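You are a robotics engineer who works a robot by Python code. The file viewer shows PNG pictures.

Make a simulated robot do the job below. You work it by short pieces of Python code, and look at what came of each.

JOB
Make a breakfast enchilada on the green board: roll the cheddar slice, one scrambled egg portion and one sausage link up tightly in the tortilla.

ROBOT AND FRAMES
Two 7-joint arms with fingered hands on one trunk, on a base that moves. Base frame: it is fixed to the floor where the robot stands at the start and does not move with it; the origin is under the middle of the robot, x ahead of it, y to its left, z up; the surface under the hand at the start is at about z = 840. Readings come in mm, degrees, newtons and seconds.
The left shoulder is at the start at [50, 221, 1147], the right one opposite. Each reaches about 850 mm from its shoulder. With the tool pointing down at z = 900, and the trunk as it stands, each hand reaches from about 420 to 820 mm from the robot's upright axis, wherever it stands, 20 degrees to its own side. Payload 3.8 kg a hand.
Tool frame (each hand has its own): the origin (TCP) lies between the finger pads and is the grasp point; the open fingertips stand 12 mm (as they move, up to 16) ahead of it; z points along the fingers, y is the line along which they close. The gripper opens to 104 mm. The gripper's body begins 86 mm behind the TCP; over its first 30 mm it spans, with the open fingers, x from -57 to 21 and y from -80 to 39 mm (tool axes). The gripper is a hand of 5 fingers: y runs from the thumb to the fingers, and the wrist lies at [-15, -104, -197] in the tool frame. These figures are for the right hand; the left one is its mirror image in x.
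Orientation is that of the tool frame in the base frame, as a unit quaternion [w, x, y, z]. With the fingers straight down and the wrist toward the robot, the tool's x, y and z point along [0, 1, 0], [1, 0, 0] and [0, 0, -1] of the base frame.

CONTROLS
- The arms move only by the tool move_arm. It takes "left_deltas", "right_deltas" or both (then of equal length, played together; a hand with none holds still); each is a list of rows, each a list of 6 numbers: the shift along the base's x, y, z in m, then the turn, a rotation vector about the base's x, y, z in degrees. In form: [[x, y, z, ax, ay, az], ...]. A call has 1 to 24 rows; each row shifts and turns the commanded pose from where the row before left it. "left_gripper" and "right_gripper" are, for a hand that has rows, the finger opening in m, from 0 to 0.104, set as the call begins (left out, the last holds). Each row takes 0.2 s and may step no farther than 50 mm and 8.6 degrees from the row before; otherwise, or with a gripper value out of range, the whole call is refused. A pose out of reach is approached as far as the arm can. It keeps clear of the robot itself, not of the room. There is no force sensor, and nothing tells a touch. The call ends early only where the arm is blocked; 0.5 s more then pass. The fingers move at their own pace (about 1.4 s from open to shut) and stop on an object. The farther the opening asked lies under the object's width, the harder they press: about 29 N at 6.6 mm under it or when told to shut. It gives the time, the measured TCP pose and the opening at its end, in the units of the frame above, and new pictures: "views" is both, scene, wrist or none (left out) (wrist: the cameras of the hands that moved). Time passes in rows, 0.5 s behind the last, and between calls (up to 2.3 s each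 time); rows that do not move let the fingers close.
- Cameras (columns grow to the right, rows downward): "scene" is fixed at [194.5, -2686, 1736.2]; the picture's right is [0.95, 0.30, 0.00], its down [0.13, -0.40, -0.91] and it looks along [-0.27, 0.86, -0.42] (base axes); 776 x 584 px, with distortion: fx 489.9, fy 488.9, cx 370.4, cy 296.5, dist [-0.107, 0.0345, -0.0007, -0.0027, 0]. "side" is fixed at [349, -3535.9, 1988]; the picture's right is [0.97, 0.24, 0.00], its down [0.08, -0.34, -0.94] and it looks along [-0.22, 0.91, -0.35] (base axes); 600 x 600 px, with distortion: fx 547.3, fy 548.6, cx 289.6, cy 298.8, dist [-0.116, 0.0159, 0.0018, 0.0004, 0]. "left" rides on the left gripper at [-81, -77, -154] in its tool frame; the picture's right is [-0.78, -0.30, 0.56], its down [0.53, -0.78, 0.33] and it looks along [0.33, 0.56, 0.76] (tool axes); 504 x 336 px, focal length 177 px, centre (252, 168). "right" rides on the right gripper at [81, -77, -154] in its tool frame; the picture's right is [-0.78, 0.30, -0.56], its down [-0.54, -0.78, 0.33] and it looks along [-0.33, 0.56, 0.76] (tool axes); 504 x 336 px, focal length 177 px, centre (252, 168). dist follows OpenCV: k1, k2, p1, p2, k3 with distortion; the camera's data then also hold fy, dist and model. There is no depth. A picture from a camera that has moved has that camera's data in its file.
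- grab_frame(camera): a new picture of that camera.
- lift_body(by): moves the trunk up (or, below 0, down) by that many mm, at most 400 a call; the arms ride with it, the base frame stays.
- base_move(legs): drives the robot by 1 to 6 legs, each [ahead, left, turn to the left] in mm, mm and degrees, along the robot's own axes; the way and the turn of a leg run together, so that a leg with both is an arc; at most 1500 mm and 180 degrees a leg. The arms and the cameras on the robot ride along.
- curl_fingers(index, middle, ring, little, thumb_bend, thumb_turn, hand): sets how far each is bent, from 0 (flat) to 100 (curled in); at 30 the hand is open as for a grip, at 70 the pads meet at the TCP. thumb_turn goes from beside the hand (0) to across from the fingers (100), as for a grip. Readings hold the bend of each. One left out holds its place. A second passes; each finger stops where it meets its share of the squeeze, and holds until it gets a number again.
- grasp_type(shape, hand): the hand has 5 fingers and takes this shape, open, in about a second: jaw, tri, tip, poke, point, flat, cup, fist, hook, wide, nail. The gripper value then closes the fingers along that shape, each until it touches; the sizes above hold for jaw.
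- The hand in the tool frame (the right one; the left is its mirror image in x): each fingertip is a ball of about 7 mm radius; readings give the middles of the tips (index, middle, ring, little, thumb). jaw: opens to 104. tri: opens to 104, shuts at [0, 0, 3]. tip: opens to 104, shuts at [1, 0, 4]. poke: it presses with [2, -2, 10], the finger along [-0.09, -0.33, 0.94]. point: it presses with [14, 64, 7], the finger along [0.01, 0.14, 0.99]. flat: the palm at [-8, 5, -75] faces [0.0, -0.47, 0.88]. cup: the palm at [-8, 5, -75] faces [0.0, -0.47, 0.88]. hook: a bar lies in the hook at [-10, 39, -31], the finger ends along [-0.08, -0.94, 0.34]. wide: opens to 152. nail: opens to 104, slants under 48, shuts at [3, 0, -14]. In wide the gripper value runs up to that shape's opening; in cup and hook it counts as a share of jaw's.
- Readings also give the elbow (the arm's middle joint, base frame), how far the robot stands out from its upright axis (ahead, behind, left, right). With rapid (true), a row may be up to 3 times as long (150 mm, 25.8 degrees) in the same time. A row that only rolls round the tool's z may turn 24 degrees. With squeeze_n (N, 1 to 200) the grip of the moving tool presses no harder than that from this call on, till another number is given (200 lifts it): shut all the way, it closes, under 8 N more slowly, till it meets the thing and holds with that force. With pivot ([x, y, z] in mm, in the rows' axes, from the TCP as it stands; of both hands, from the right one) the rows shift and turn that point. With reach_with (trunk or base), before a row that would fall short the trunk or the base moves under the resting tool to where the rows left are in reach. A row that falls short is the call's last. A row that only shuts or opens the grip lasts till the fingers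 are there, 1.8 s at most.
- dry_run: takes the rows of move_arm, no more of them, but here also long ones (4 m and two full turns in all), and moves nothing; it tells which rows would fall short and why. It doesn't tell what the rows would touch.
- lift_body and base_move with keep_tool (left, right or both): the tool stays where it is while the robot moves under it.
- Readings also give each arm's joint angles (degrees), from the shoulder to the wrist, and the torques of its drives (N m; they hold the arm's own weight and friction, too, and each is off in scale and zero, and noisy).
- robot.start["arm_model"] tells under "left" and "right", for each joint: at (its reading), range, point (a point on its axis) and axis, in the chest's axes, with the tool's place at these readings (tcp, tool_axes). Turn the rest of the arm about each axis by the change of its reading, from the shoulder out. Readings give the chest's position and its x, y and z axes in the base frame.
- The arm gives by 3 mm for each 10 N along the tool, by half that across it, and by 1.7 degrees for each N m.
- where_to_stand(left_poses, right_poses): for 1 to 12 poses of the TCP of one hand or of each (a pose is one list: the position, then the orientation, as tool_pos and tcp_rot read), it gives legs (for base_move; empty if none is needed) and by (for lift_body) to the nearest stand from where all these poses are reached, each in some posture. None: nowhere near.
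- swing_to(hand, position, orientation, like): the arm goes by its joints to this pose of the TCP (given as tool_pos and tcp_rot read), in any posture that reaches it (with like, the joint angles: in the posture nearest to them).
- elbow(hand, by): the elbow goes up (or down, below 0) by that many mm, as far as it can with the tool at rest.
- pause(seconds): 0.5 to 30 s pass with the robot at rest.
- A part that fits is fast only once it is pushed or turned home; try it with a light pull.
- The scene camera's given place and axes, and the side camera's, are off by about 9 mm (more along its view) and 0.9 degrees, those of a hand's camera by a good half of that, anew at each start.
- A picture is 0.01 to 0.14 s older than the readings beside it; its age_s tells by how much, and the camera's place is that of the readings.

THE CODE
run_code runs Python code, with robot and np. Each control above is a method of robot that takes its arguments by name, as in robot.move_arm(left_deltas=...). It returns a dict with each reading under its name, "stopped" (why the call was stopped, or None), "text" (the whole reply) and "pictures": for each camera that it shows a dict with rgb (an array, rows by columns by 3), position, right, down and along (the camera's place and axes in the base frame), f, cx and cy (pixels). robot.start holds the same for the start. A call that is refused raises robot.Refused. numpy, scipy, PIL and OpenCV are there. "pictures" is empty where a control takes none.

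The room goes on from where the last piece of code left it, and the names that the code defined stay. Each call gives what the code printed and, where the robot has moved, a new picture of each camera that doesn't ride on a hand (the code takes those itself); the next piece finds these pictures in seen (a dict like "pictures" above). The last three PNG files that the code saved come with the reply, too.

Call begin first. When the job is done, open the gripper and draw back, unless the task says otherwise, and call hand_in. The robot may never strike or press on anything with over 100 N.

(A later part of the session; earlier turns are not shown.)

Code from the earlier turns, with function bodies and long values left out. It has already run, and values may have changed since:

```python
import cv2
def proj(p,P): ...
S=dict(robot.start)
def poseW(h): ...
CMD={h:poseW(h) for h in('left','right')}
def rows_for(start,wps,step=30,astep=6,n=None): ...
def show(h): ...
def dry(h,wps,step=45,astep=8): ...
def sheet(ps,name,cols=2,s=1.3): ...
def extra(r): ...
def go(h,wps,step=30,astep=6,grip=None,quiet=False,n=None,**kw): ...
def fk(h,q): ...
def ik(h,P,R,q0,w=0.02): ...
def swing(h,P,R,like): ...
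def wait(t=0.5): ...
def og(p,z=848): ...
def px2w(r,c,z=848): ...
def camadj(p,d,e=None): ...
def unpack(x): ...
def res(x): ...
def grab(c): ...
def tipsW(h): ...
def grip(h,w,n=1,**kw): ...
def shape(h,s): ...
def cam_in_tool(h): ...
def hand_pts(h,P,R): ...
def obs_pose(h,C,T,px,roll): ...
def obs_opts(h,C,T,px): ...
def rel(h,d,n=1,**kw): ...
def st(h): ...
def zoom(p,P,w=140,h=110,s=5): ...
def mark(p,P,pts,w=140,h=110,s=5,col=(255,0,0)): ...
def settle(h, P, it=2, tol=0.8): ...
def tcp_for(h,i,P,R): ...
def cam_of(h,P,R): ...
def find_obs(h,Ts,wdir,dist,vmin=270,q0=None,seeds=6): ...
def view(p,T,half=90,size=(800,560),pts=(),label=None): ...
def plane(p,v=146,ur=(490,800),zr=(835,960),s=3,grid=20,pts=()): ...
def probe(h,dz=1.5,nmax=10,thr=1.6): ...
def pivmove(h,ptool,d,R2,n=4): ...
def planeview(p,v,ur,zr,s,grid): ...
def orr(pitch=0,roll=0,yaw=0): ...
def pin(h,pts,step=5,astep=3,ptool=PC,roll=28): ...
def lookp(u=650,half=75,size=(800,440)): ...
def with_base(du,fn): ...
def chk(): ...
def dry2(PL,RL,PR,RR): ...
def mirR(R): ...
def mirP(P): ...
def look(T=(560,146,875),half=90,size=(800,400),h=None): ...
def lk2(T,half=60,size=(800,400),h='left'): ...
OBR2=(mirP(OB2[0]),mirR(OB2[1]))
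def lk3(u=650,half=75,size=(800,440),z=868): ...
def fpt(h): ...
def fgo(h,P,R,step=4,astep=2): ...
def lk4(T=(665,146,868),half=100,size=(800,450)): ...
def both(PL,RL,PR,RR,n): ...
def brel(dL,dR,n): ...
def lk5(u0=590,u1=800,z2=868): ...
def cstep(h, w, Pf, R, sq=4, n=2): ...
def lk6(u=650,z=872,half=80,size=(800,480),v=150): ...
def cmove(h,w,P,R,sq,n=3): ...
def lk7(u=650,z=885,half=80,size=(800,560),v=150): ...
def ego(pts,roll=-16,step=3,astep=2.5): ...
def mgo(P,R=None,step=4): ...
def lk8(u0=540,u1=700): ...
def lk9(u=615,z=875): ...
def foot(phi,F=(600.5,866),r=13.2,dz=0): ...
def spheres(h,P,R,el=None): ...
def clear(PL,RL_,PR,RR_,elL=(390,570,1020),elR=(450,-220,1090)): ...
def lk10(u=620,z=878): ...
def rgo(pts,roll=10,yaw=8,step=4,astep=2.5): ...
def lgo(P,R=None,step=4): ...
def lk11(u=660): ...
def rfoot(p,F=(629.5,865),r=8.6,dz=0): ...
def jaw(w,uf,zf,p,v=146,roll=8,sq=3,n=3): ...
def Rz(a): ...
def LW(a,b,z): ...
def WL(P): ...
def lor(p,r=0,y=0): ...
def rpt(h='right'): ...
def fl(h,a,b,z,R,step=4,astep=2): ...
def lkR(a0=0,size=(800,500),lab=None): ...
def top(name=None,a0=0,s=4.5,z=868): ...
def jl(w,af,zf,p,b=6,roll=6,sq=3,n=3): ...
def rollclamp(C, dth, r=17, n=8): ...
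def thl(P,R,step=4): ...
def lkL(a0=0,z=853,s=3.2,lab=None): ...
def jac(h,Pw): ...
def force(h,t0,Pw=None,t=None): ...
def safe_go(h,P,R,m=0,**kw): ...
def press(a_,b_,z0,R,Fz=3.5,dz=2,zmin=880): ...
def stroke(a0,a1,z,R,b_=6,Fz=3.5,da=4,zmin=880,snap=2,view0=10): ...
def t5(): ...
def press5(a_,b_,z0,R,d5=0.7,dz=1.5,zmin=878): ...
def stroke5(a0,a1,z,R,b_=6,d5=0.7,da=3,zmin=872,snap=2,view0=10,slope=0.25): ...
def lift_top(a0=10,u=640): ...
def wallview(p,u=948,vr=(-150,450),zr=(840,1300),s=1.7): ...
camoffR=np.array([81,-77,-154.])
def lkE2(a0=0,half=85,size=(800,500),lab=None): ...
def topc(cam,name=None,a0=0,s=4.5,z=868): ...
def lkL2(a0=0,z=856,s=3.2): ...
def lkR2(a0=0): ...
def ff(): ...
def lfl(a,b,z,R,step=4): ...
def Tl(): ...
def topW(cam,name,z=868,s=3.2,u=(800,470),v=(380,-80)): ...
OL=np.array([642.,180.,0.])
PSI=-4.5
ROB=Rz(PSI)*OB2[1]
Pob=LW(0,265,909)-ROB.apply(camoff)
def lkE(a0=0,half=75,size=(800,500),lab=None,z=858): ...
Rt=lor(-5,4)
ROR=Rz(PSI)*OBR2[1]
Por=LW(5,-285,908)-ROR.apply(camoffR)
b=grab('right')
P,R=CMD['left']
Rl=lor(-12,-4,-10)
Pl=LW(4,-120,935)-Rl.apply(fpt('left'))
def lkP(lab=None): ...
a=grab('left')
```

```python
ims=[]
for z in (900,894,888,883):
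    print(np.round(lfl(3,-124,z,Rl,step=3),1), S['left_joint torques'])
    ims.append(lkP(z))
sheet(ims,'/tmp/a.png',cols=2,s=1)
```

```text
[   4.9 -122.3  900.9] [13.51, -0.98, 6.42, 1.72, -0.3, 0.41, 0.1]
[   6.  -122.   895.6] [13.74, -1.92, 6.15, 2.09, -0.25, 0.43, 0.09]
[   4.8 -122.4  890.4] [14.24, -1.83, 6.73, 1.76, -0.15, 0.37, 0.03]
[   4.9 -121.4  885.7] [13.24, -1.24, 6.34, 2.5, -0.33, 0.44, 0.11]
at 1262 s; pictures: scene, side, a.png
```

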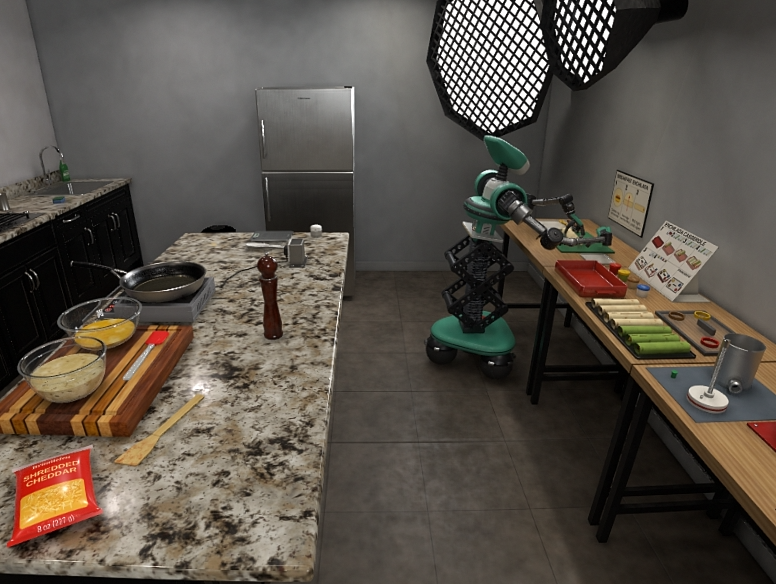

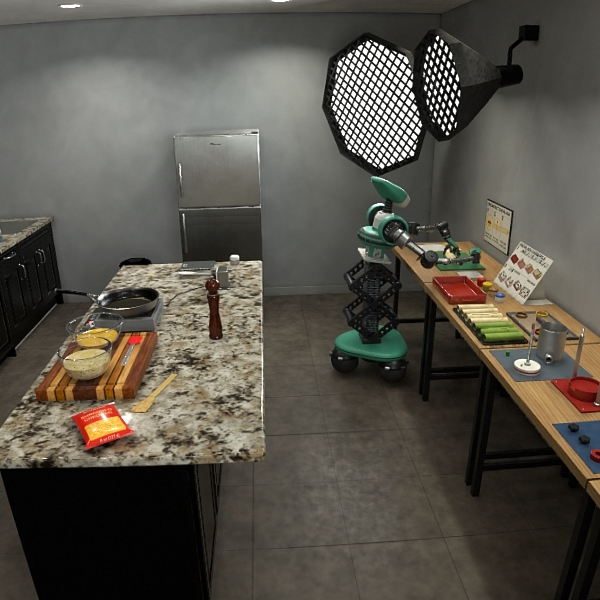

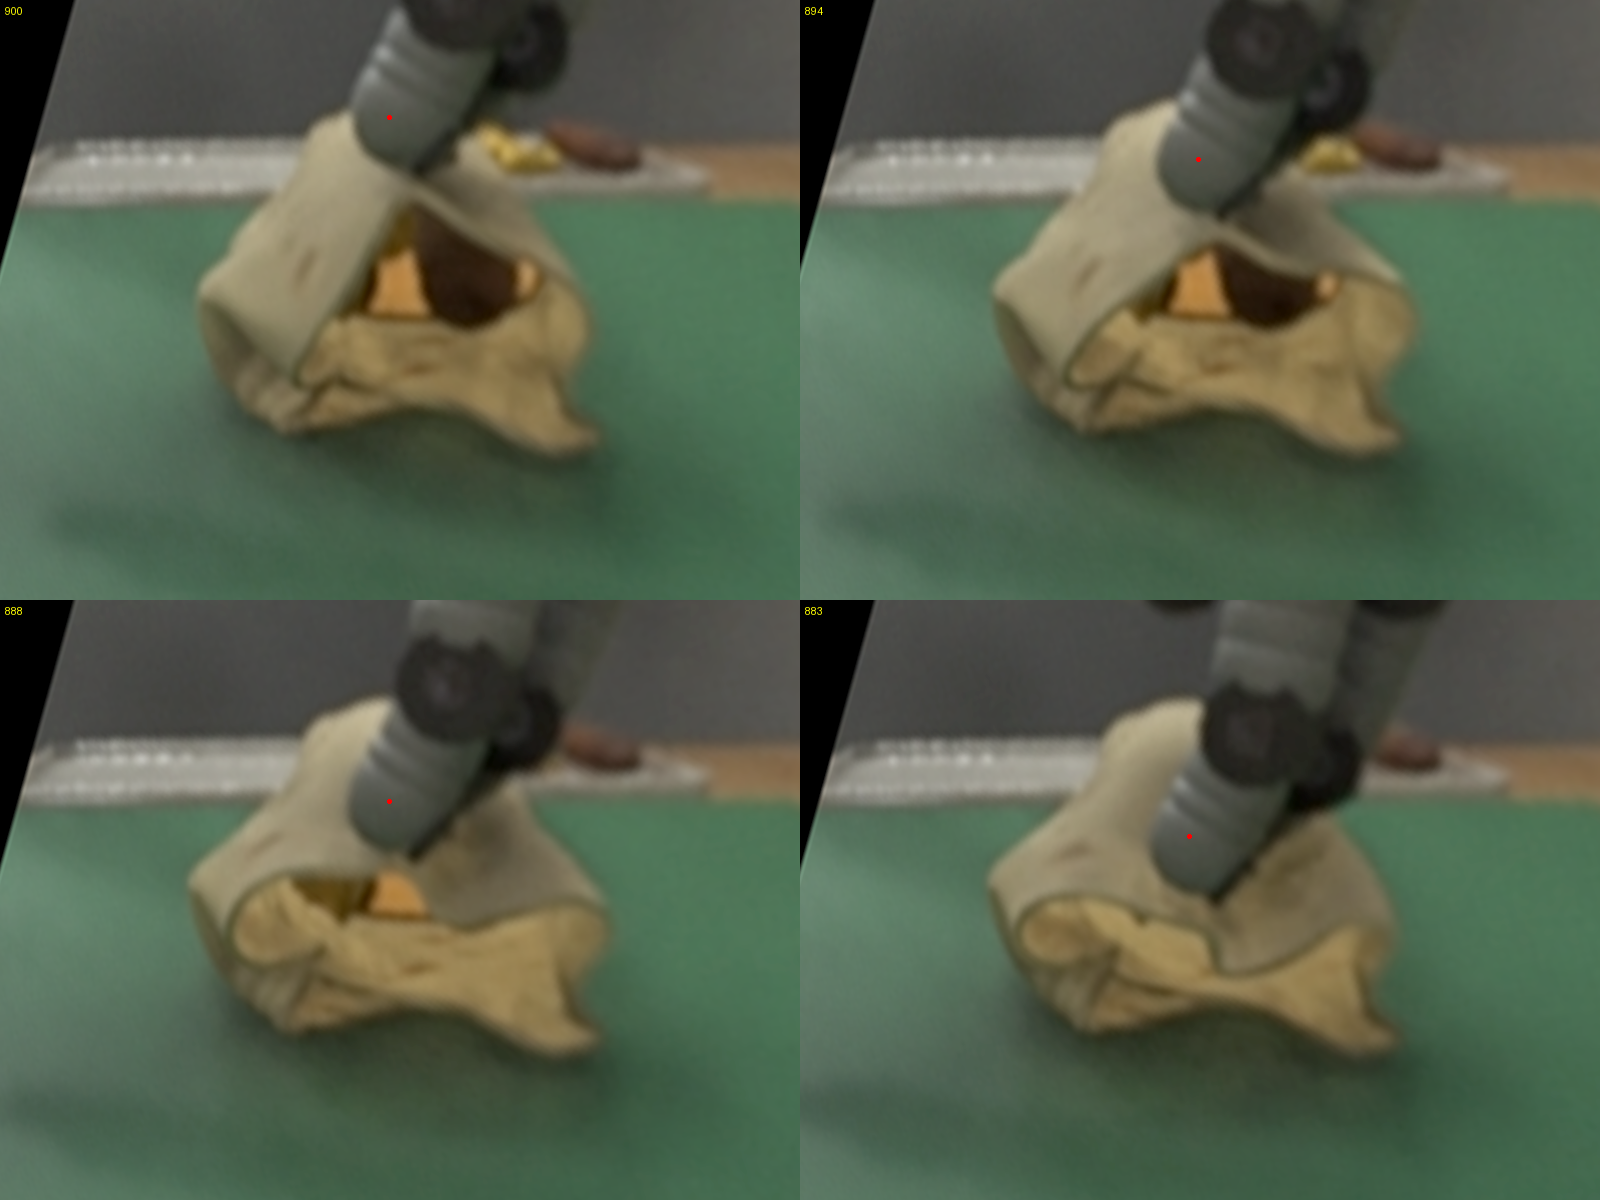

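```python
ims=[]
for z in (892,900,915):
    print(np.round(lfl(3,-124,z,Rl,step=4),1))
    ims.append(lkP(z))
robot.pause(seconds=2)
ims.append(lkP('pause'))
sheet(ims,'/tmp/a.png',cols=2,s=1)
```

```text
[   6.  -121.5  892.6]
[   5.  -120.1  902.4]
[   4.5 -121.9  915.3]
at 1267 s; pictures: scene, side, a.png
```

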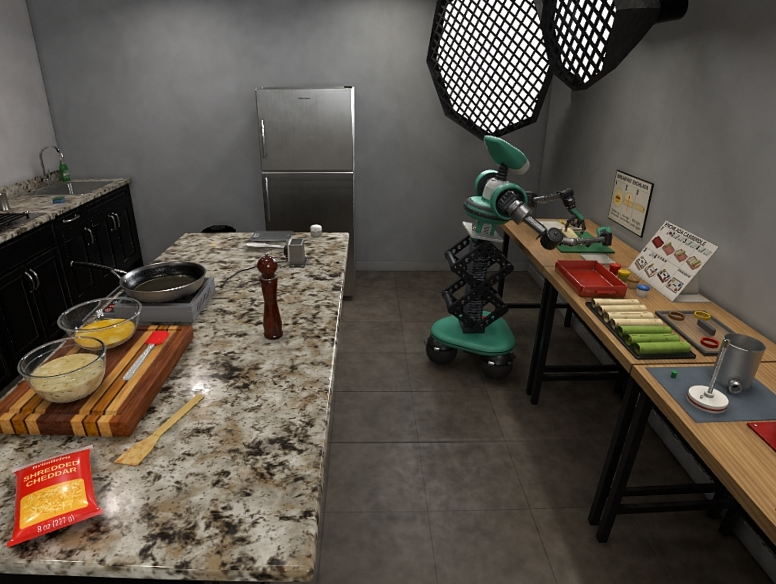

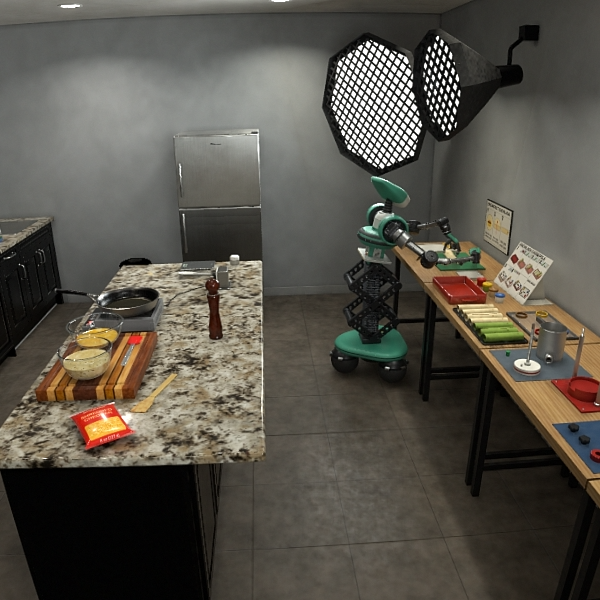

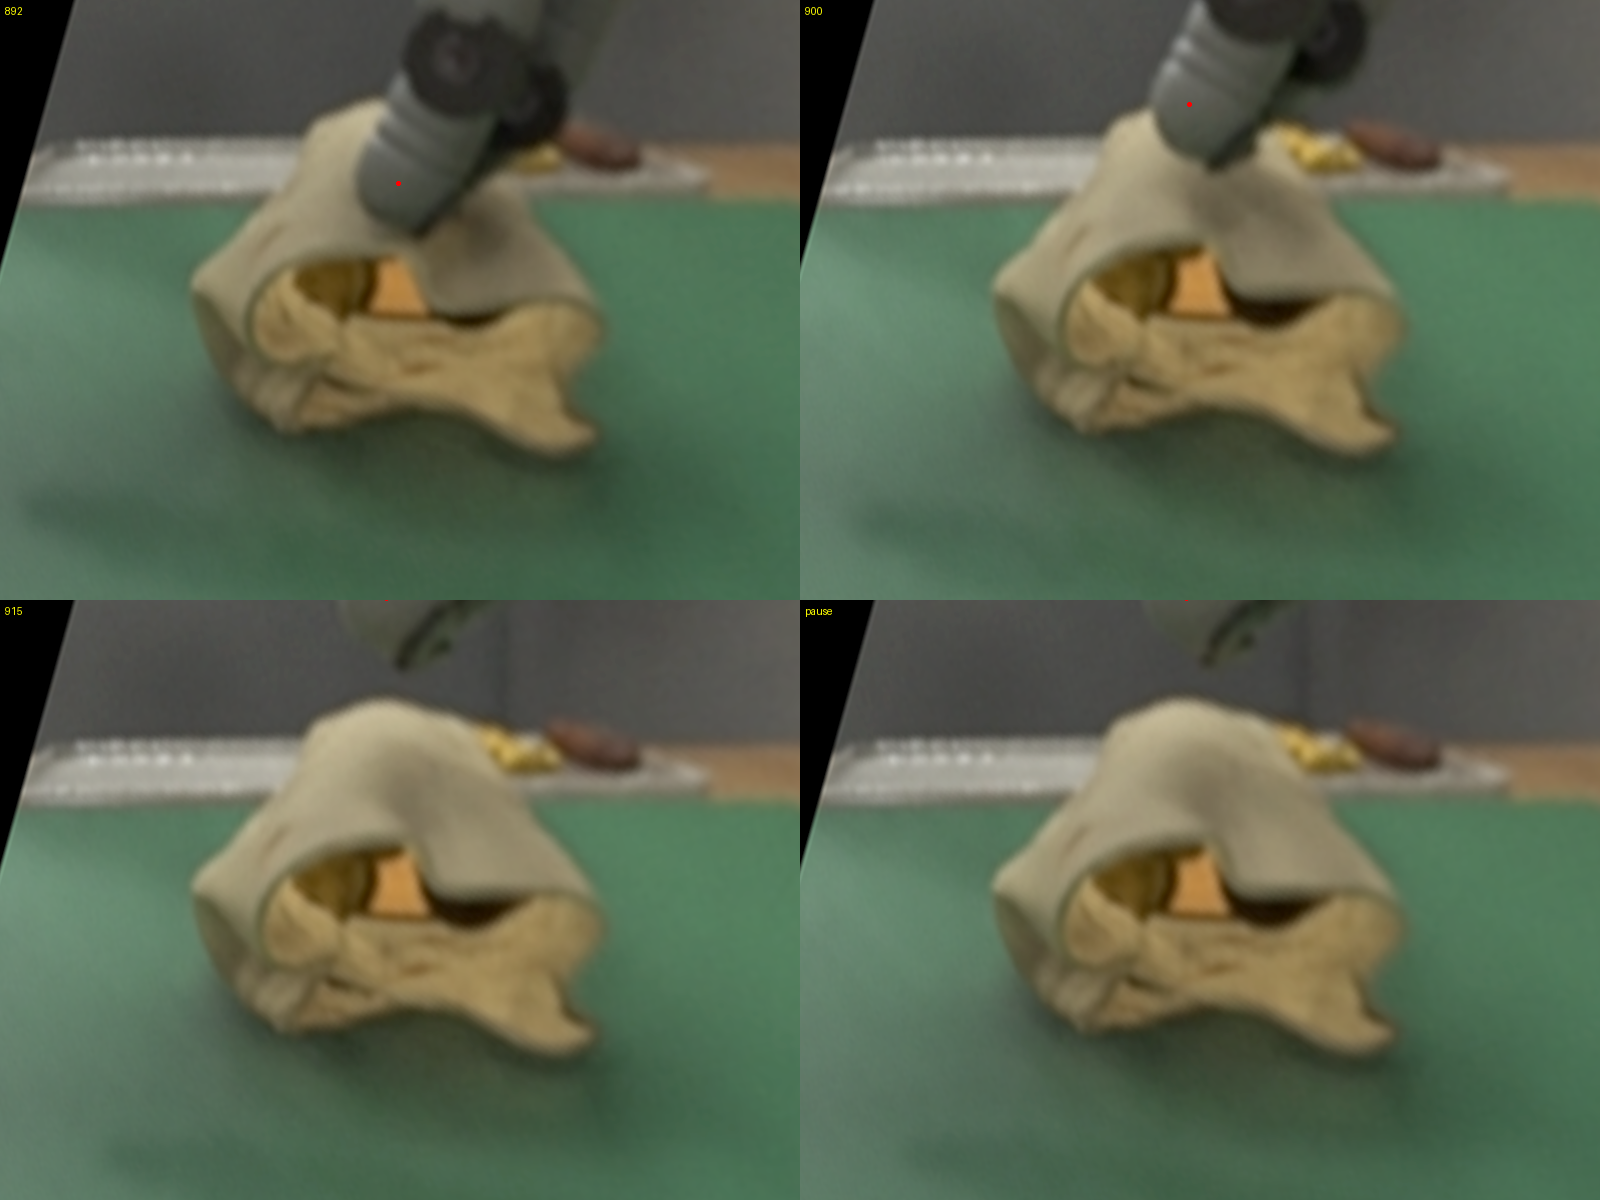

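```python
lfl(3,-124,945,Rl,step=12)
safe_go('left',(660,290,985),orr(-20,-15),step=25)
V=[grab('left'),grab('right')]
P,R=CMD['right']
safe_go('right',P+[0,0,35],R,step=15); V.append(grab('right'))
safe_go('right',P+[0,0,70],R,step=15); V.append(grab('right'))
for pos,o in [((648,45,965),orr(-30,8)),((648,95,950),orr(-30,8)),((620,75,950),orr(-8,8)),((700,75,950),orr(-42,8))]:
    safe_go('right',pos,o,step=25); V.append(grab('right'))
for v in V: print(v['cam'],np.round(WL(v['position'])))
sheet([view(v,LW(5,0,875),150,(800,500)) for v in V],'/tmp/a.png',cols=2,s=1)
```

```text
left [  -3.   80. 1167.]
right [  -0. -288.  912.]
right [  -1. -290.  946.]
right [   0. -289.  982.]
right [  32.  -70. 1157.]
right [  29.  -18. 1142.]
right [ -72.  -47. 1133.]
right [ 122.  -32. 1135.]
at 1281 s; pictures: scene, side, a.png
```

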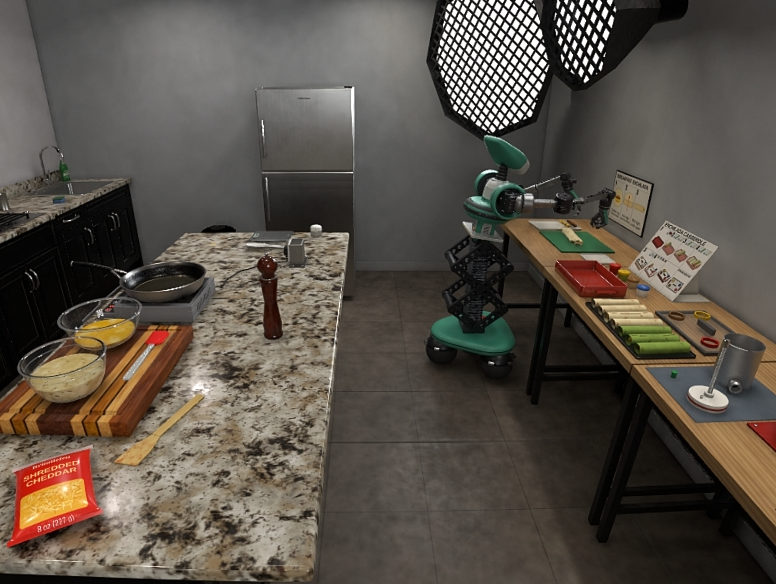

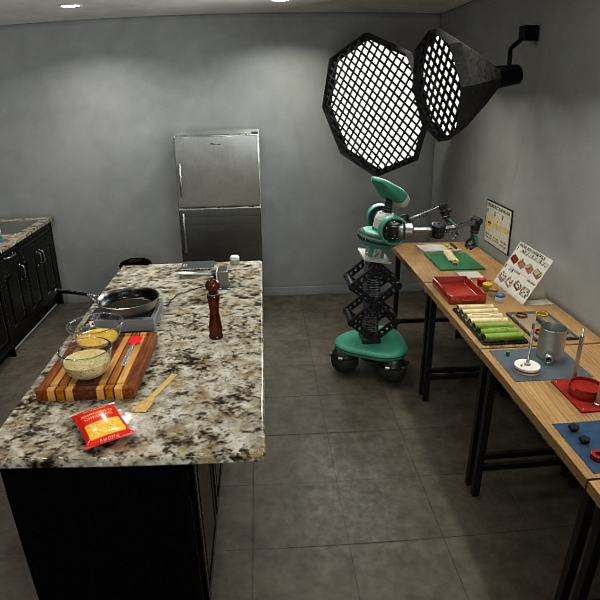

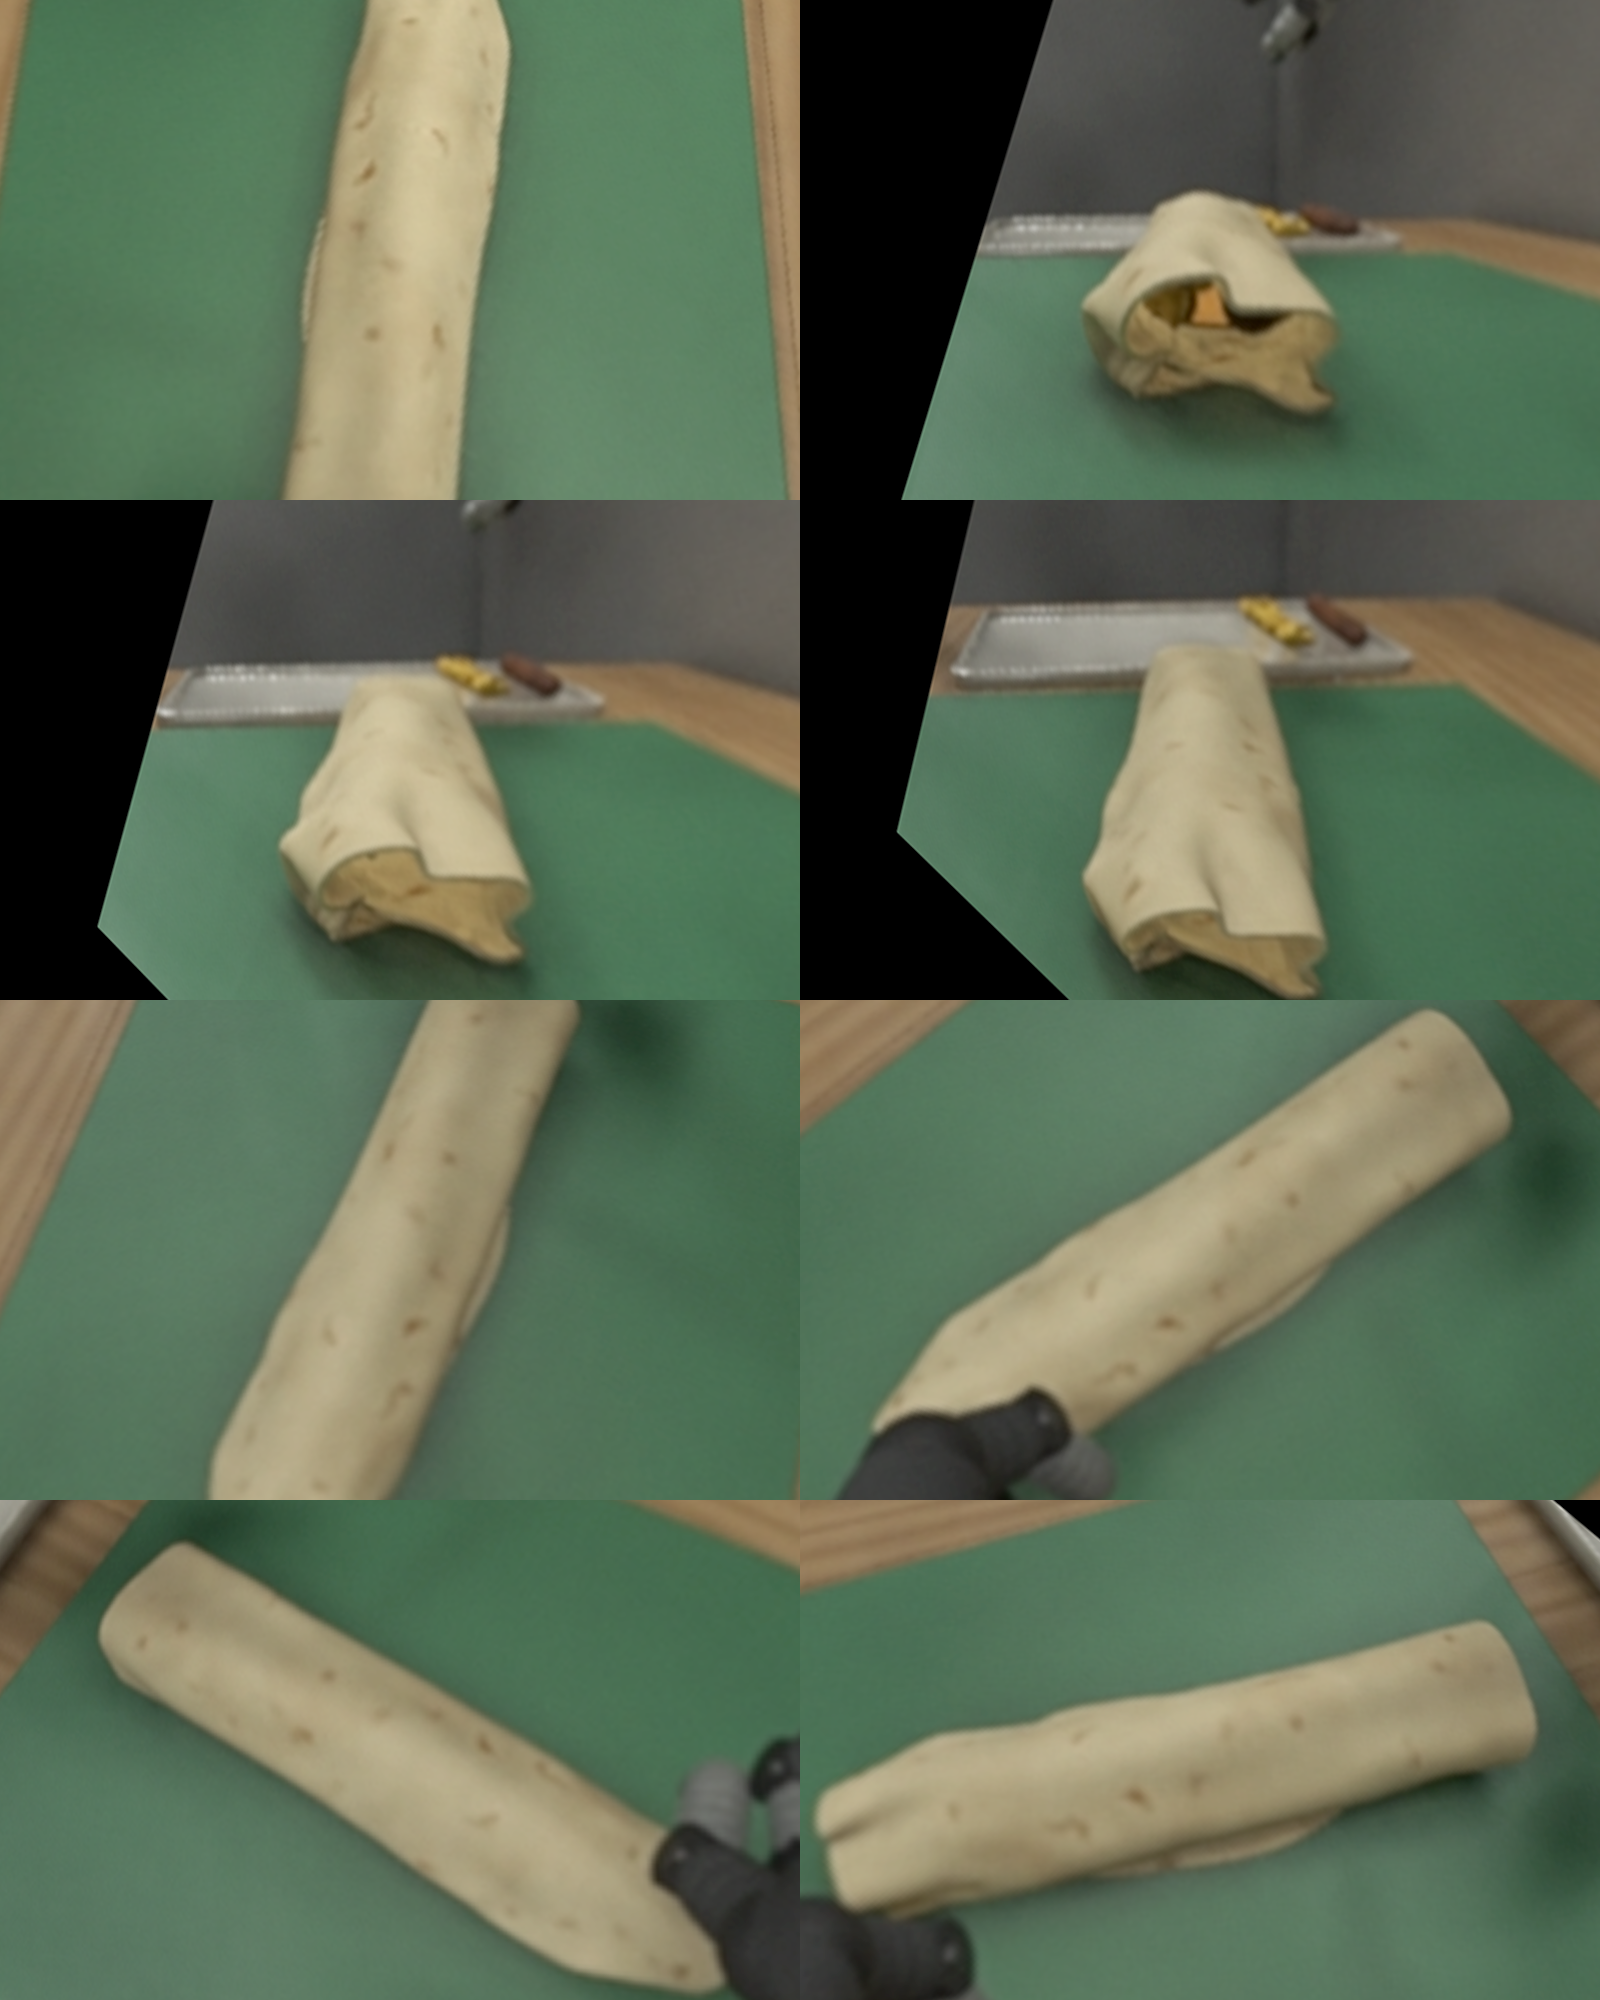

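```python
def patch(v,a,b,z,h=9,s=2):
    A=np.arange(a+h,a-h,-1/s);B=np.arange(b+h,b-h,-1/s)
    X,Y=np.meshgrid(A,B,indexing='ij'); P=OL+Rz(PSI).apply(np.stack([X,Y,np.full_like(X,z)],-1).reshape(-1,3))
    uv=proj(v,P.reshape(X.shape+(3,))).astype(np.float32)
    im=cv2.remap(np.asarray(v['rgb']).astype(np.float32),uv[...,0],uv[...,1],cv2.INTER_CUBIC)
    g=im[...,2]/(im[...,0]+1)
    g=cv2.GaussianBlur(g,(0,0),2)-cv2.GaussianBlur(g,(0,0),8)
    g-=g.mean(); return g/np.linalg.norm(g)
c=WL(V[4]['position'])
for (a0,b0) in [(20,-25),(23,-52),(-8,-41),(10,-92),(20,-2),(5,15),(10,41),(-14,37),(-1,104),(-14,113)]:
    best=[]
    for z in np.arange(865,910,1.):
        k=(c[2]-z)/(c[2]-868); a=29+(a0-29)*k; b=-42+(b0+42)*k
        p=[patch(V[i],a,b,z) for i in (4,6,7)]
        best.append(((p[0]*p[1]).sum()+(p[0]*p[2]).sum()+(p[1]*p[2]).sum(),z,a,b))
    print(np.round(max(best),1))
```

```text
[  2.7 883.   20.5 -25.9]
[  1.7 879.   23.2 -51.6]
[  2.7 889.   -5.3 -41.1]
[  1.8 889.   11.4 -88.4]
[  2.6 884.   20.5  -4.2]
[  2.8 892.    7.   10.3]
[  2.8 891.   11.5  34.4]
[  2.1 885.  -11.5  32.3]
[  2.7 886.    0.9  94.9]
[  2.  885.  -11.5 103.9]
at 1281 s; pictures: none, as the robot has not moved
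```

```python
Rc=orr(38,0,0)
dry('left',[((700,250,1010),Rc)])
safe_go('right',(640,20,985),orr(-15,8),step=25)
safe_go('left',(700,250,1010),Rc,step=25)
a=grab('left'); print(np.round(a['position']))
sheet([a],'/tmp/a.png',cols=1,s=2.5)
```

```text
every row is in reach
left fingertips at the last pose, as now bent (base frame): [[631.0, 453.0, 1033.0], [626.0, 469.0, 1033.0], [550.0, 463.0, 1050.0], [542.0, 472.0, 1055.0], [566.0, 442.0, 983.0]]
[ 550.  177. 1082.]
at 1285 s; pictures: scene, side, a.png
```

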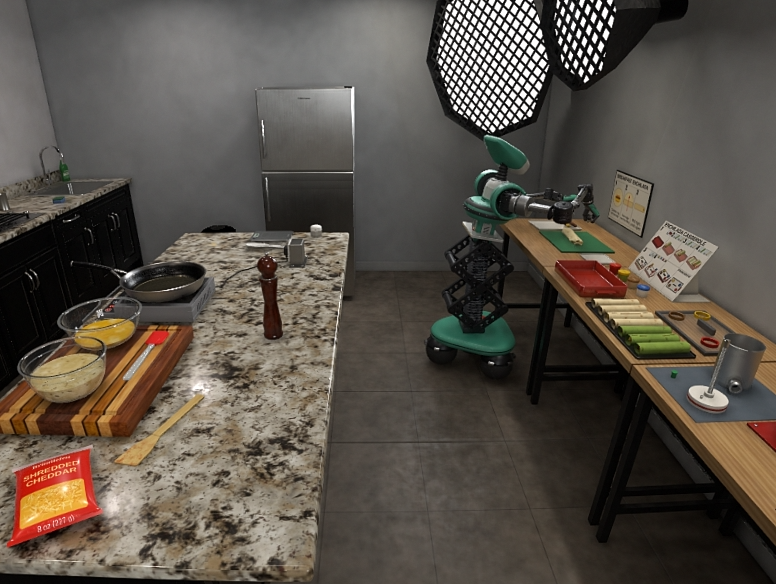

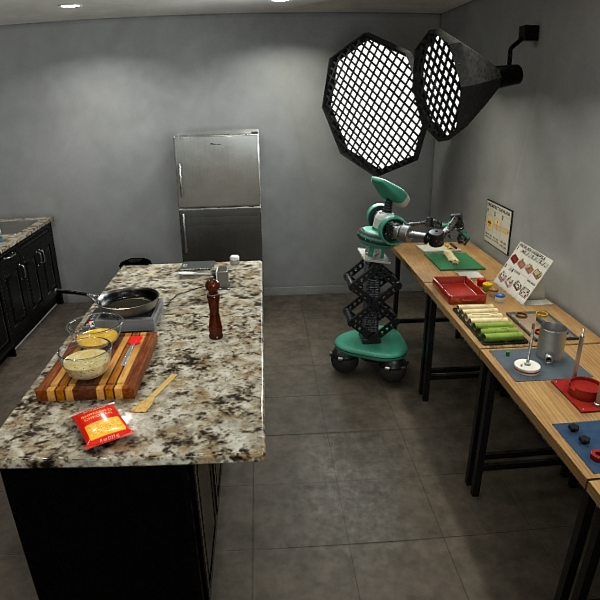

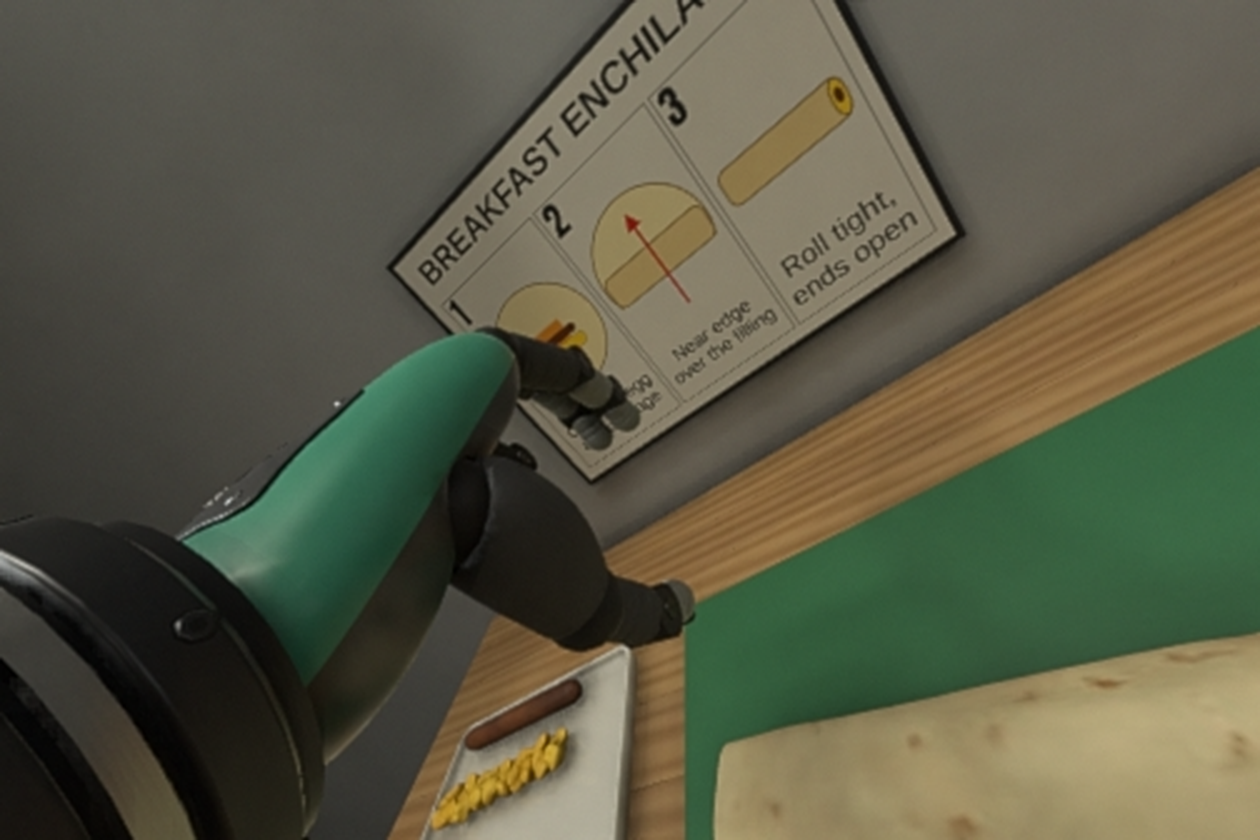

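```python
safe_go('left',(720,290,985),orr(-10,-15),step=25)
shape('left','fist')
safe_go('left',Pob+[0,0,60],ROB,step=25)
safe_go('left',Pob,ROB,step=15)
shape('right','jaw'); grip('right',60,n=3)
safe_go('right',LW(18,2,935)-Rt.apply(fpt('right')),Rt,step=20)
safe_go('right',LW(18,2,906)-Rt.apply(fpt('right')),Rt,step=6)
rpt(); b5=t5(); print(b5)
zc=press5(18,2,896,Rt,d5=0.7)
im0=lkE(10,half=95,lab='press')
z,ims=stroke5(18,36,zc,Rt,b_=2,d5=0.9,slope=0.2,snap=2,view0=10)
sheet([im0]+ims,'/tmp/a.png',cols=2,s=1)
topc('right','/tmp/b.png',10)
```

```text
right tips L [[19.5, 11.2, 910.1], [18.8, -6.3, 908.0], [20.4, -21.7, 911.4], [-55.1, 4.7, 918.2]] w 59.5 tq [14.86, 0.32, 9.15, -0.25, -0.89, 0.12, -0.13]
-0.89
z 887.0 d5 0.88
right tips L [[20.7, 9.9, 892.6], [20.8, -7.3, 892.4], [21.6, -23.0, 893.9], [-54.0, 3.3, 900.3]] w 59.7 tq [12.89, -0.31, 6.92, -0.5, -0.01, -0.48, -0.13]
21.0 886.4 tip [ 22.9 889.9] d5 0.86
24.0 885.6 tip [ 26.5 890.8] d5 0.52
27.0 883.5 tip [ 29.8 888.9] d5 0.96
30.0 883.2 tip [ 33.  888.8] d5 1.1
33.0 883.4 tip [ 33.5 887.6] d5 1.03
36.0 883.3 tip [ 38.1 886.4] d5 0.82
[(130.0, 18.7, 26.2, 7.6), (105.0, -15.8, 50.4, 66.2), (80.0, -15.8, 49.8, 65.6), (55.0, -15.3, 48.9, 64.2), (30.0, -15.6, 48.2, 63.8), (5.0, -16.7, 57.6, 74.2), (-20.0, -16.2, 48.0, 64.2), (-45.0, 42.0, 45.8, 3.8), (-95.0, -15.8, -0.9, 14.9), (-120.0, -4.7, 16.0, 20.7)]
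cam L [ -64.   79. 1067.]
at 1311 s; pictures: scene, side, a.png, b.png
```

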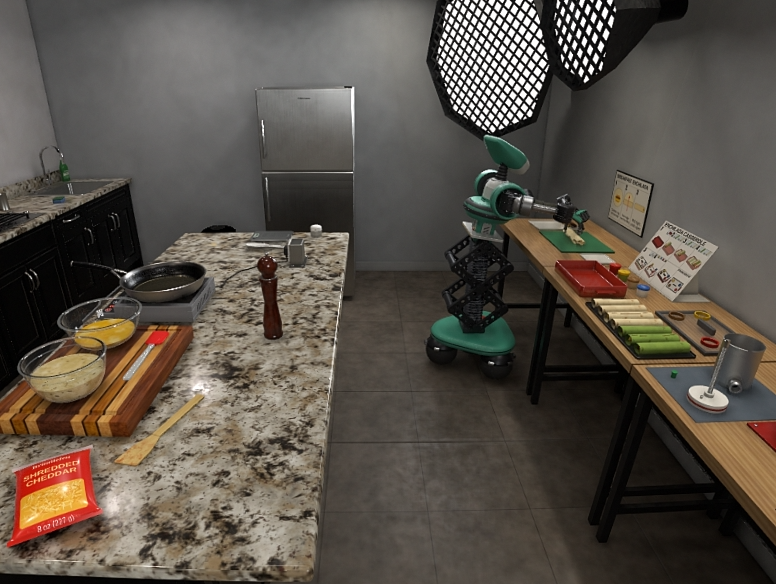

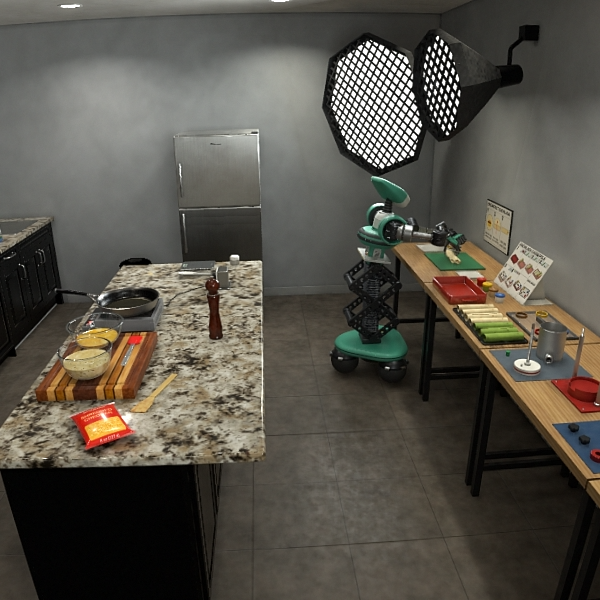

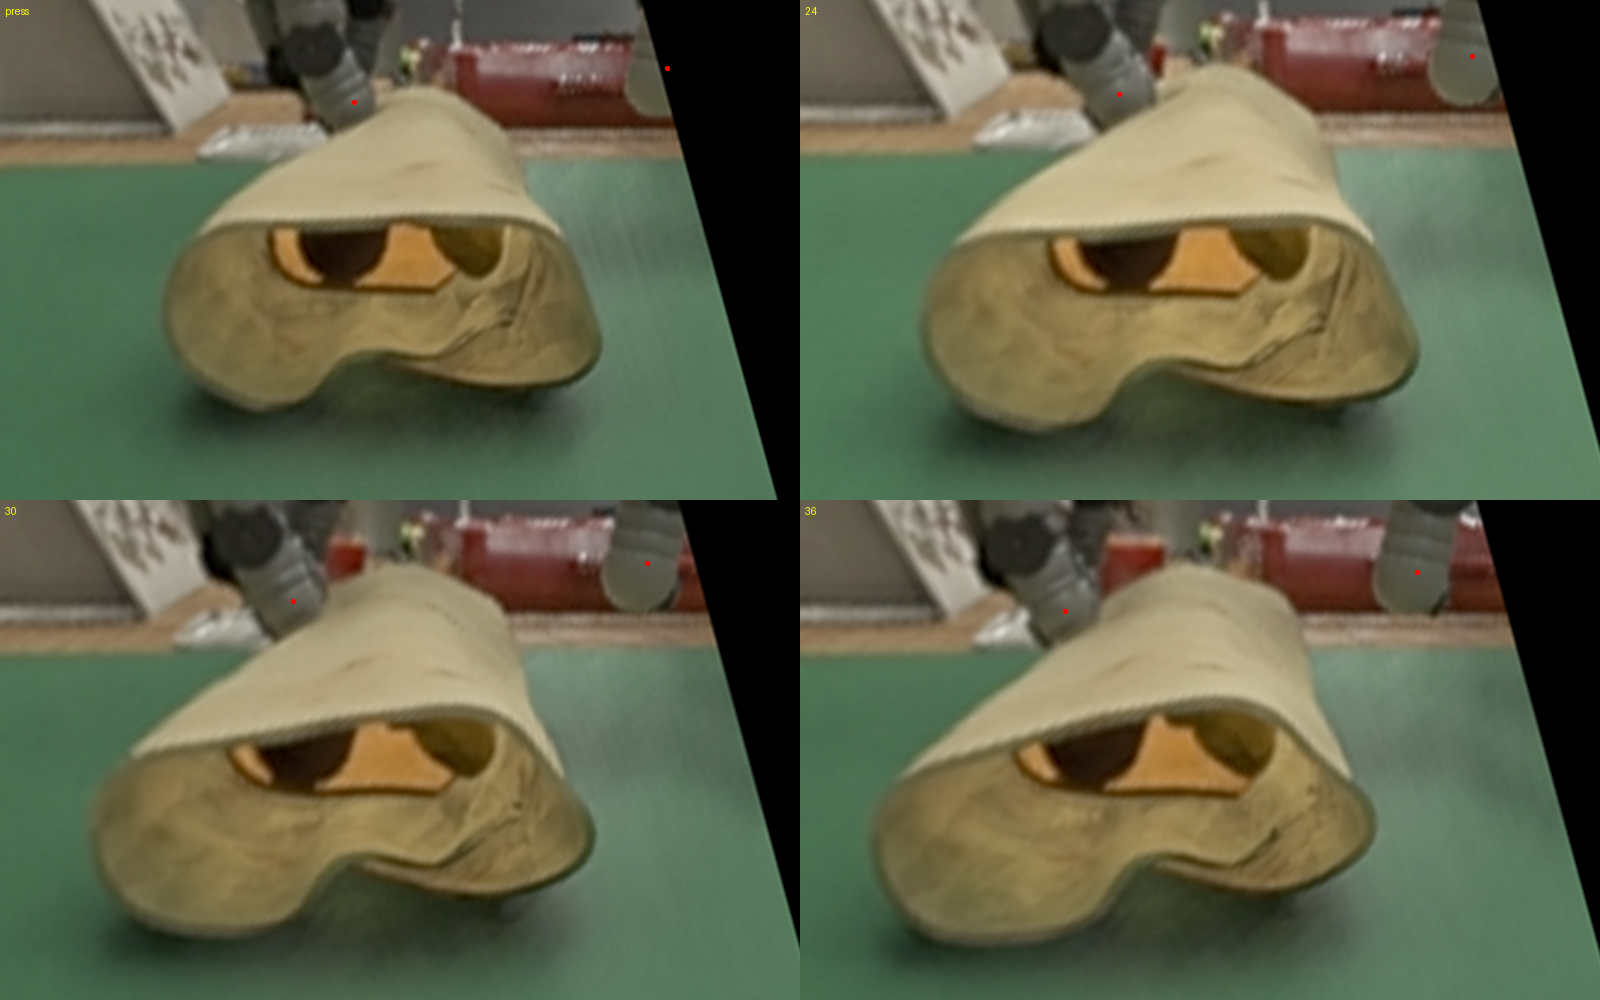

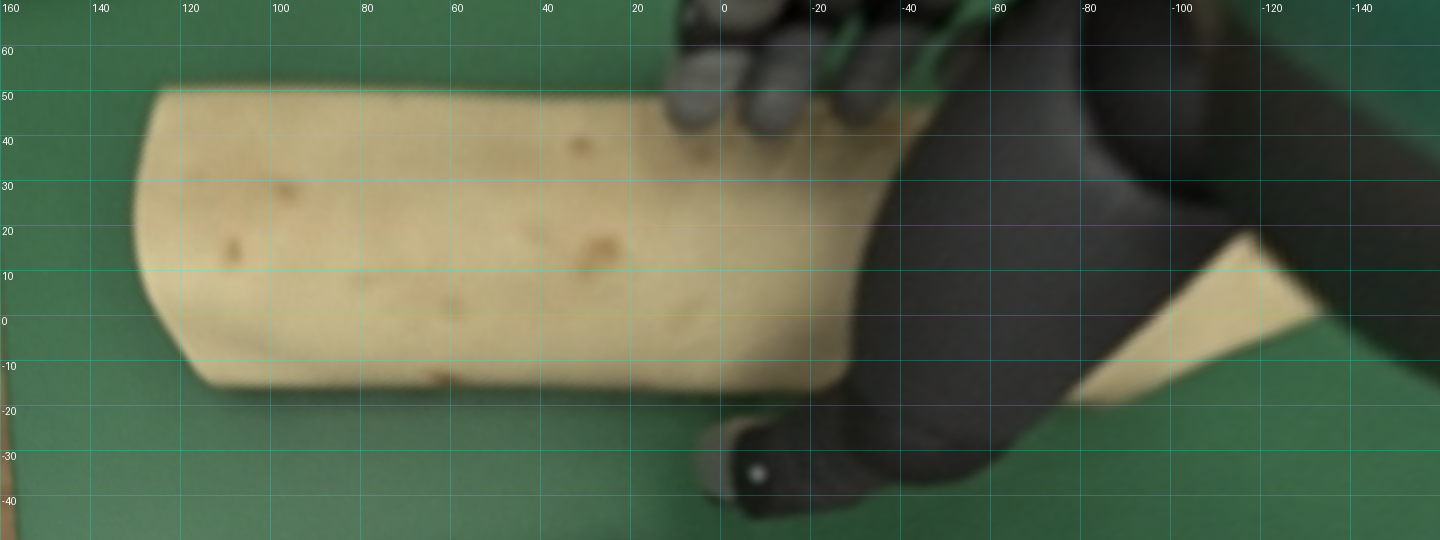

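```python
ims=[]
print(clear(*CMD['left'],LW(36,2,883.3)-lor(-20,4).apply(fpt('right')),lor(-20,4)))
jl(60,36,883.3,-12,b=2,roll=4); jl(60,36,883.3,-20,b=2,roll=4)
jl(40,36,883.3,-20,b=2,roll=4,n=4); ims.append(lkE(12,half=95,lab='-20'))
for p in (-11,-3,4):
    jl(40,36,883,p,b=2,roll=5); ims.append(lkE(12,half=95,lab=p))
sheet(ims,'/tmp/a.png',cols=2,s=1)
topc('right','/tmp/b.png',10)
```

```text
(np.float64(130.7), 'body', 'cam')
right tips L [[38.6, 11.6, 886.5], [37.9, -5.7, 885.4], [39.6, -21.3, 887.7], [-34.6, 5.2, 903.2]] w 59.8 tq [14.15, -1.04, 7.14, -0.31, 0.08, -0.19, -0.21]
right tips L [[40.5, 11.0, 885.9], [39.7, -6.2, 884.9], [41.6, -21.9, 886.8], [-29.7, 4.5, 912.8]] w 59.3 tq [13.64, -1.2, 7.09, -0.01, 0.3, -0.23, -0.22]
right tips L [[39.5, 11.2, 887.7], [39.4, -5.5, 886.2], [39.1, -22.3, 888.9], [-10.7, 5.2, 905.3]] w 38.6 tq [15.91, -1.07, 8.07, -0.29, -0.23, 0.01, -0.19]
right tips L [[38.7, 11.4, 887.3], [39.3, -5.7, 885.5], [40.6, -22.3, 887.9], [-15.7, 5.3, 898.0]] w 41.0 tq [13.98, -0.48, 7.11, -0.13, 0.03, -0.19, -0.18]
right tips L [[38.8, 11.9, 887.1], [39.0, -5.8, 884.9], [40.6, -21.8, 887.6], [-16.6, 5.9, 889.8]] w 39.9 tq [13.13, -1.02, 7.43, -0.16, -0.06, 0.04, -0.16]
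right tips L [[38.8, 13.0, 887.1], [39.2, -4.7, 885.1], [40.5, -20.7, 887.8], [-16.5, 7.0, 883.3]] w 40.7 tq [13.27, -0.06, 8.06, -0.7, -0.67, 0.14, -0.2]
[(105.0, -17.8, 49.3, 67.1), (80.0, -18.0, 49.1, 67.1), (55.0, -17.8, 48.0, 65.8), (30.0, -17.6, 47.3, 64.9), (5.0, -15.1, 60.9, 76.0), (-20.0, 1.1, 45.6, 44.4), (-70.0, -19.6, -4.0, 15.6), (-95.0, -18.9, 16.0, 34.9), (-120.0, -5.6, 18.4, 24.0)]
cam L [ -82.   74. 1051.]
at 1319 s; pictures: scene, side, a.png, b.png
```

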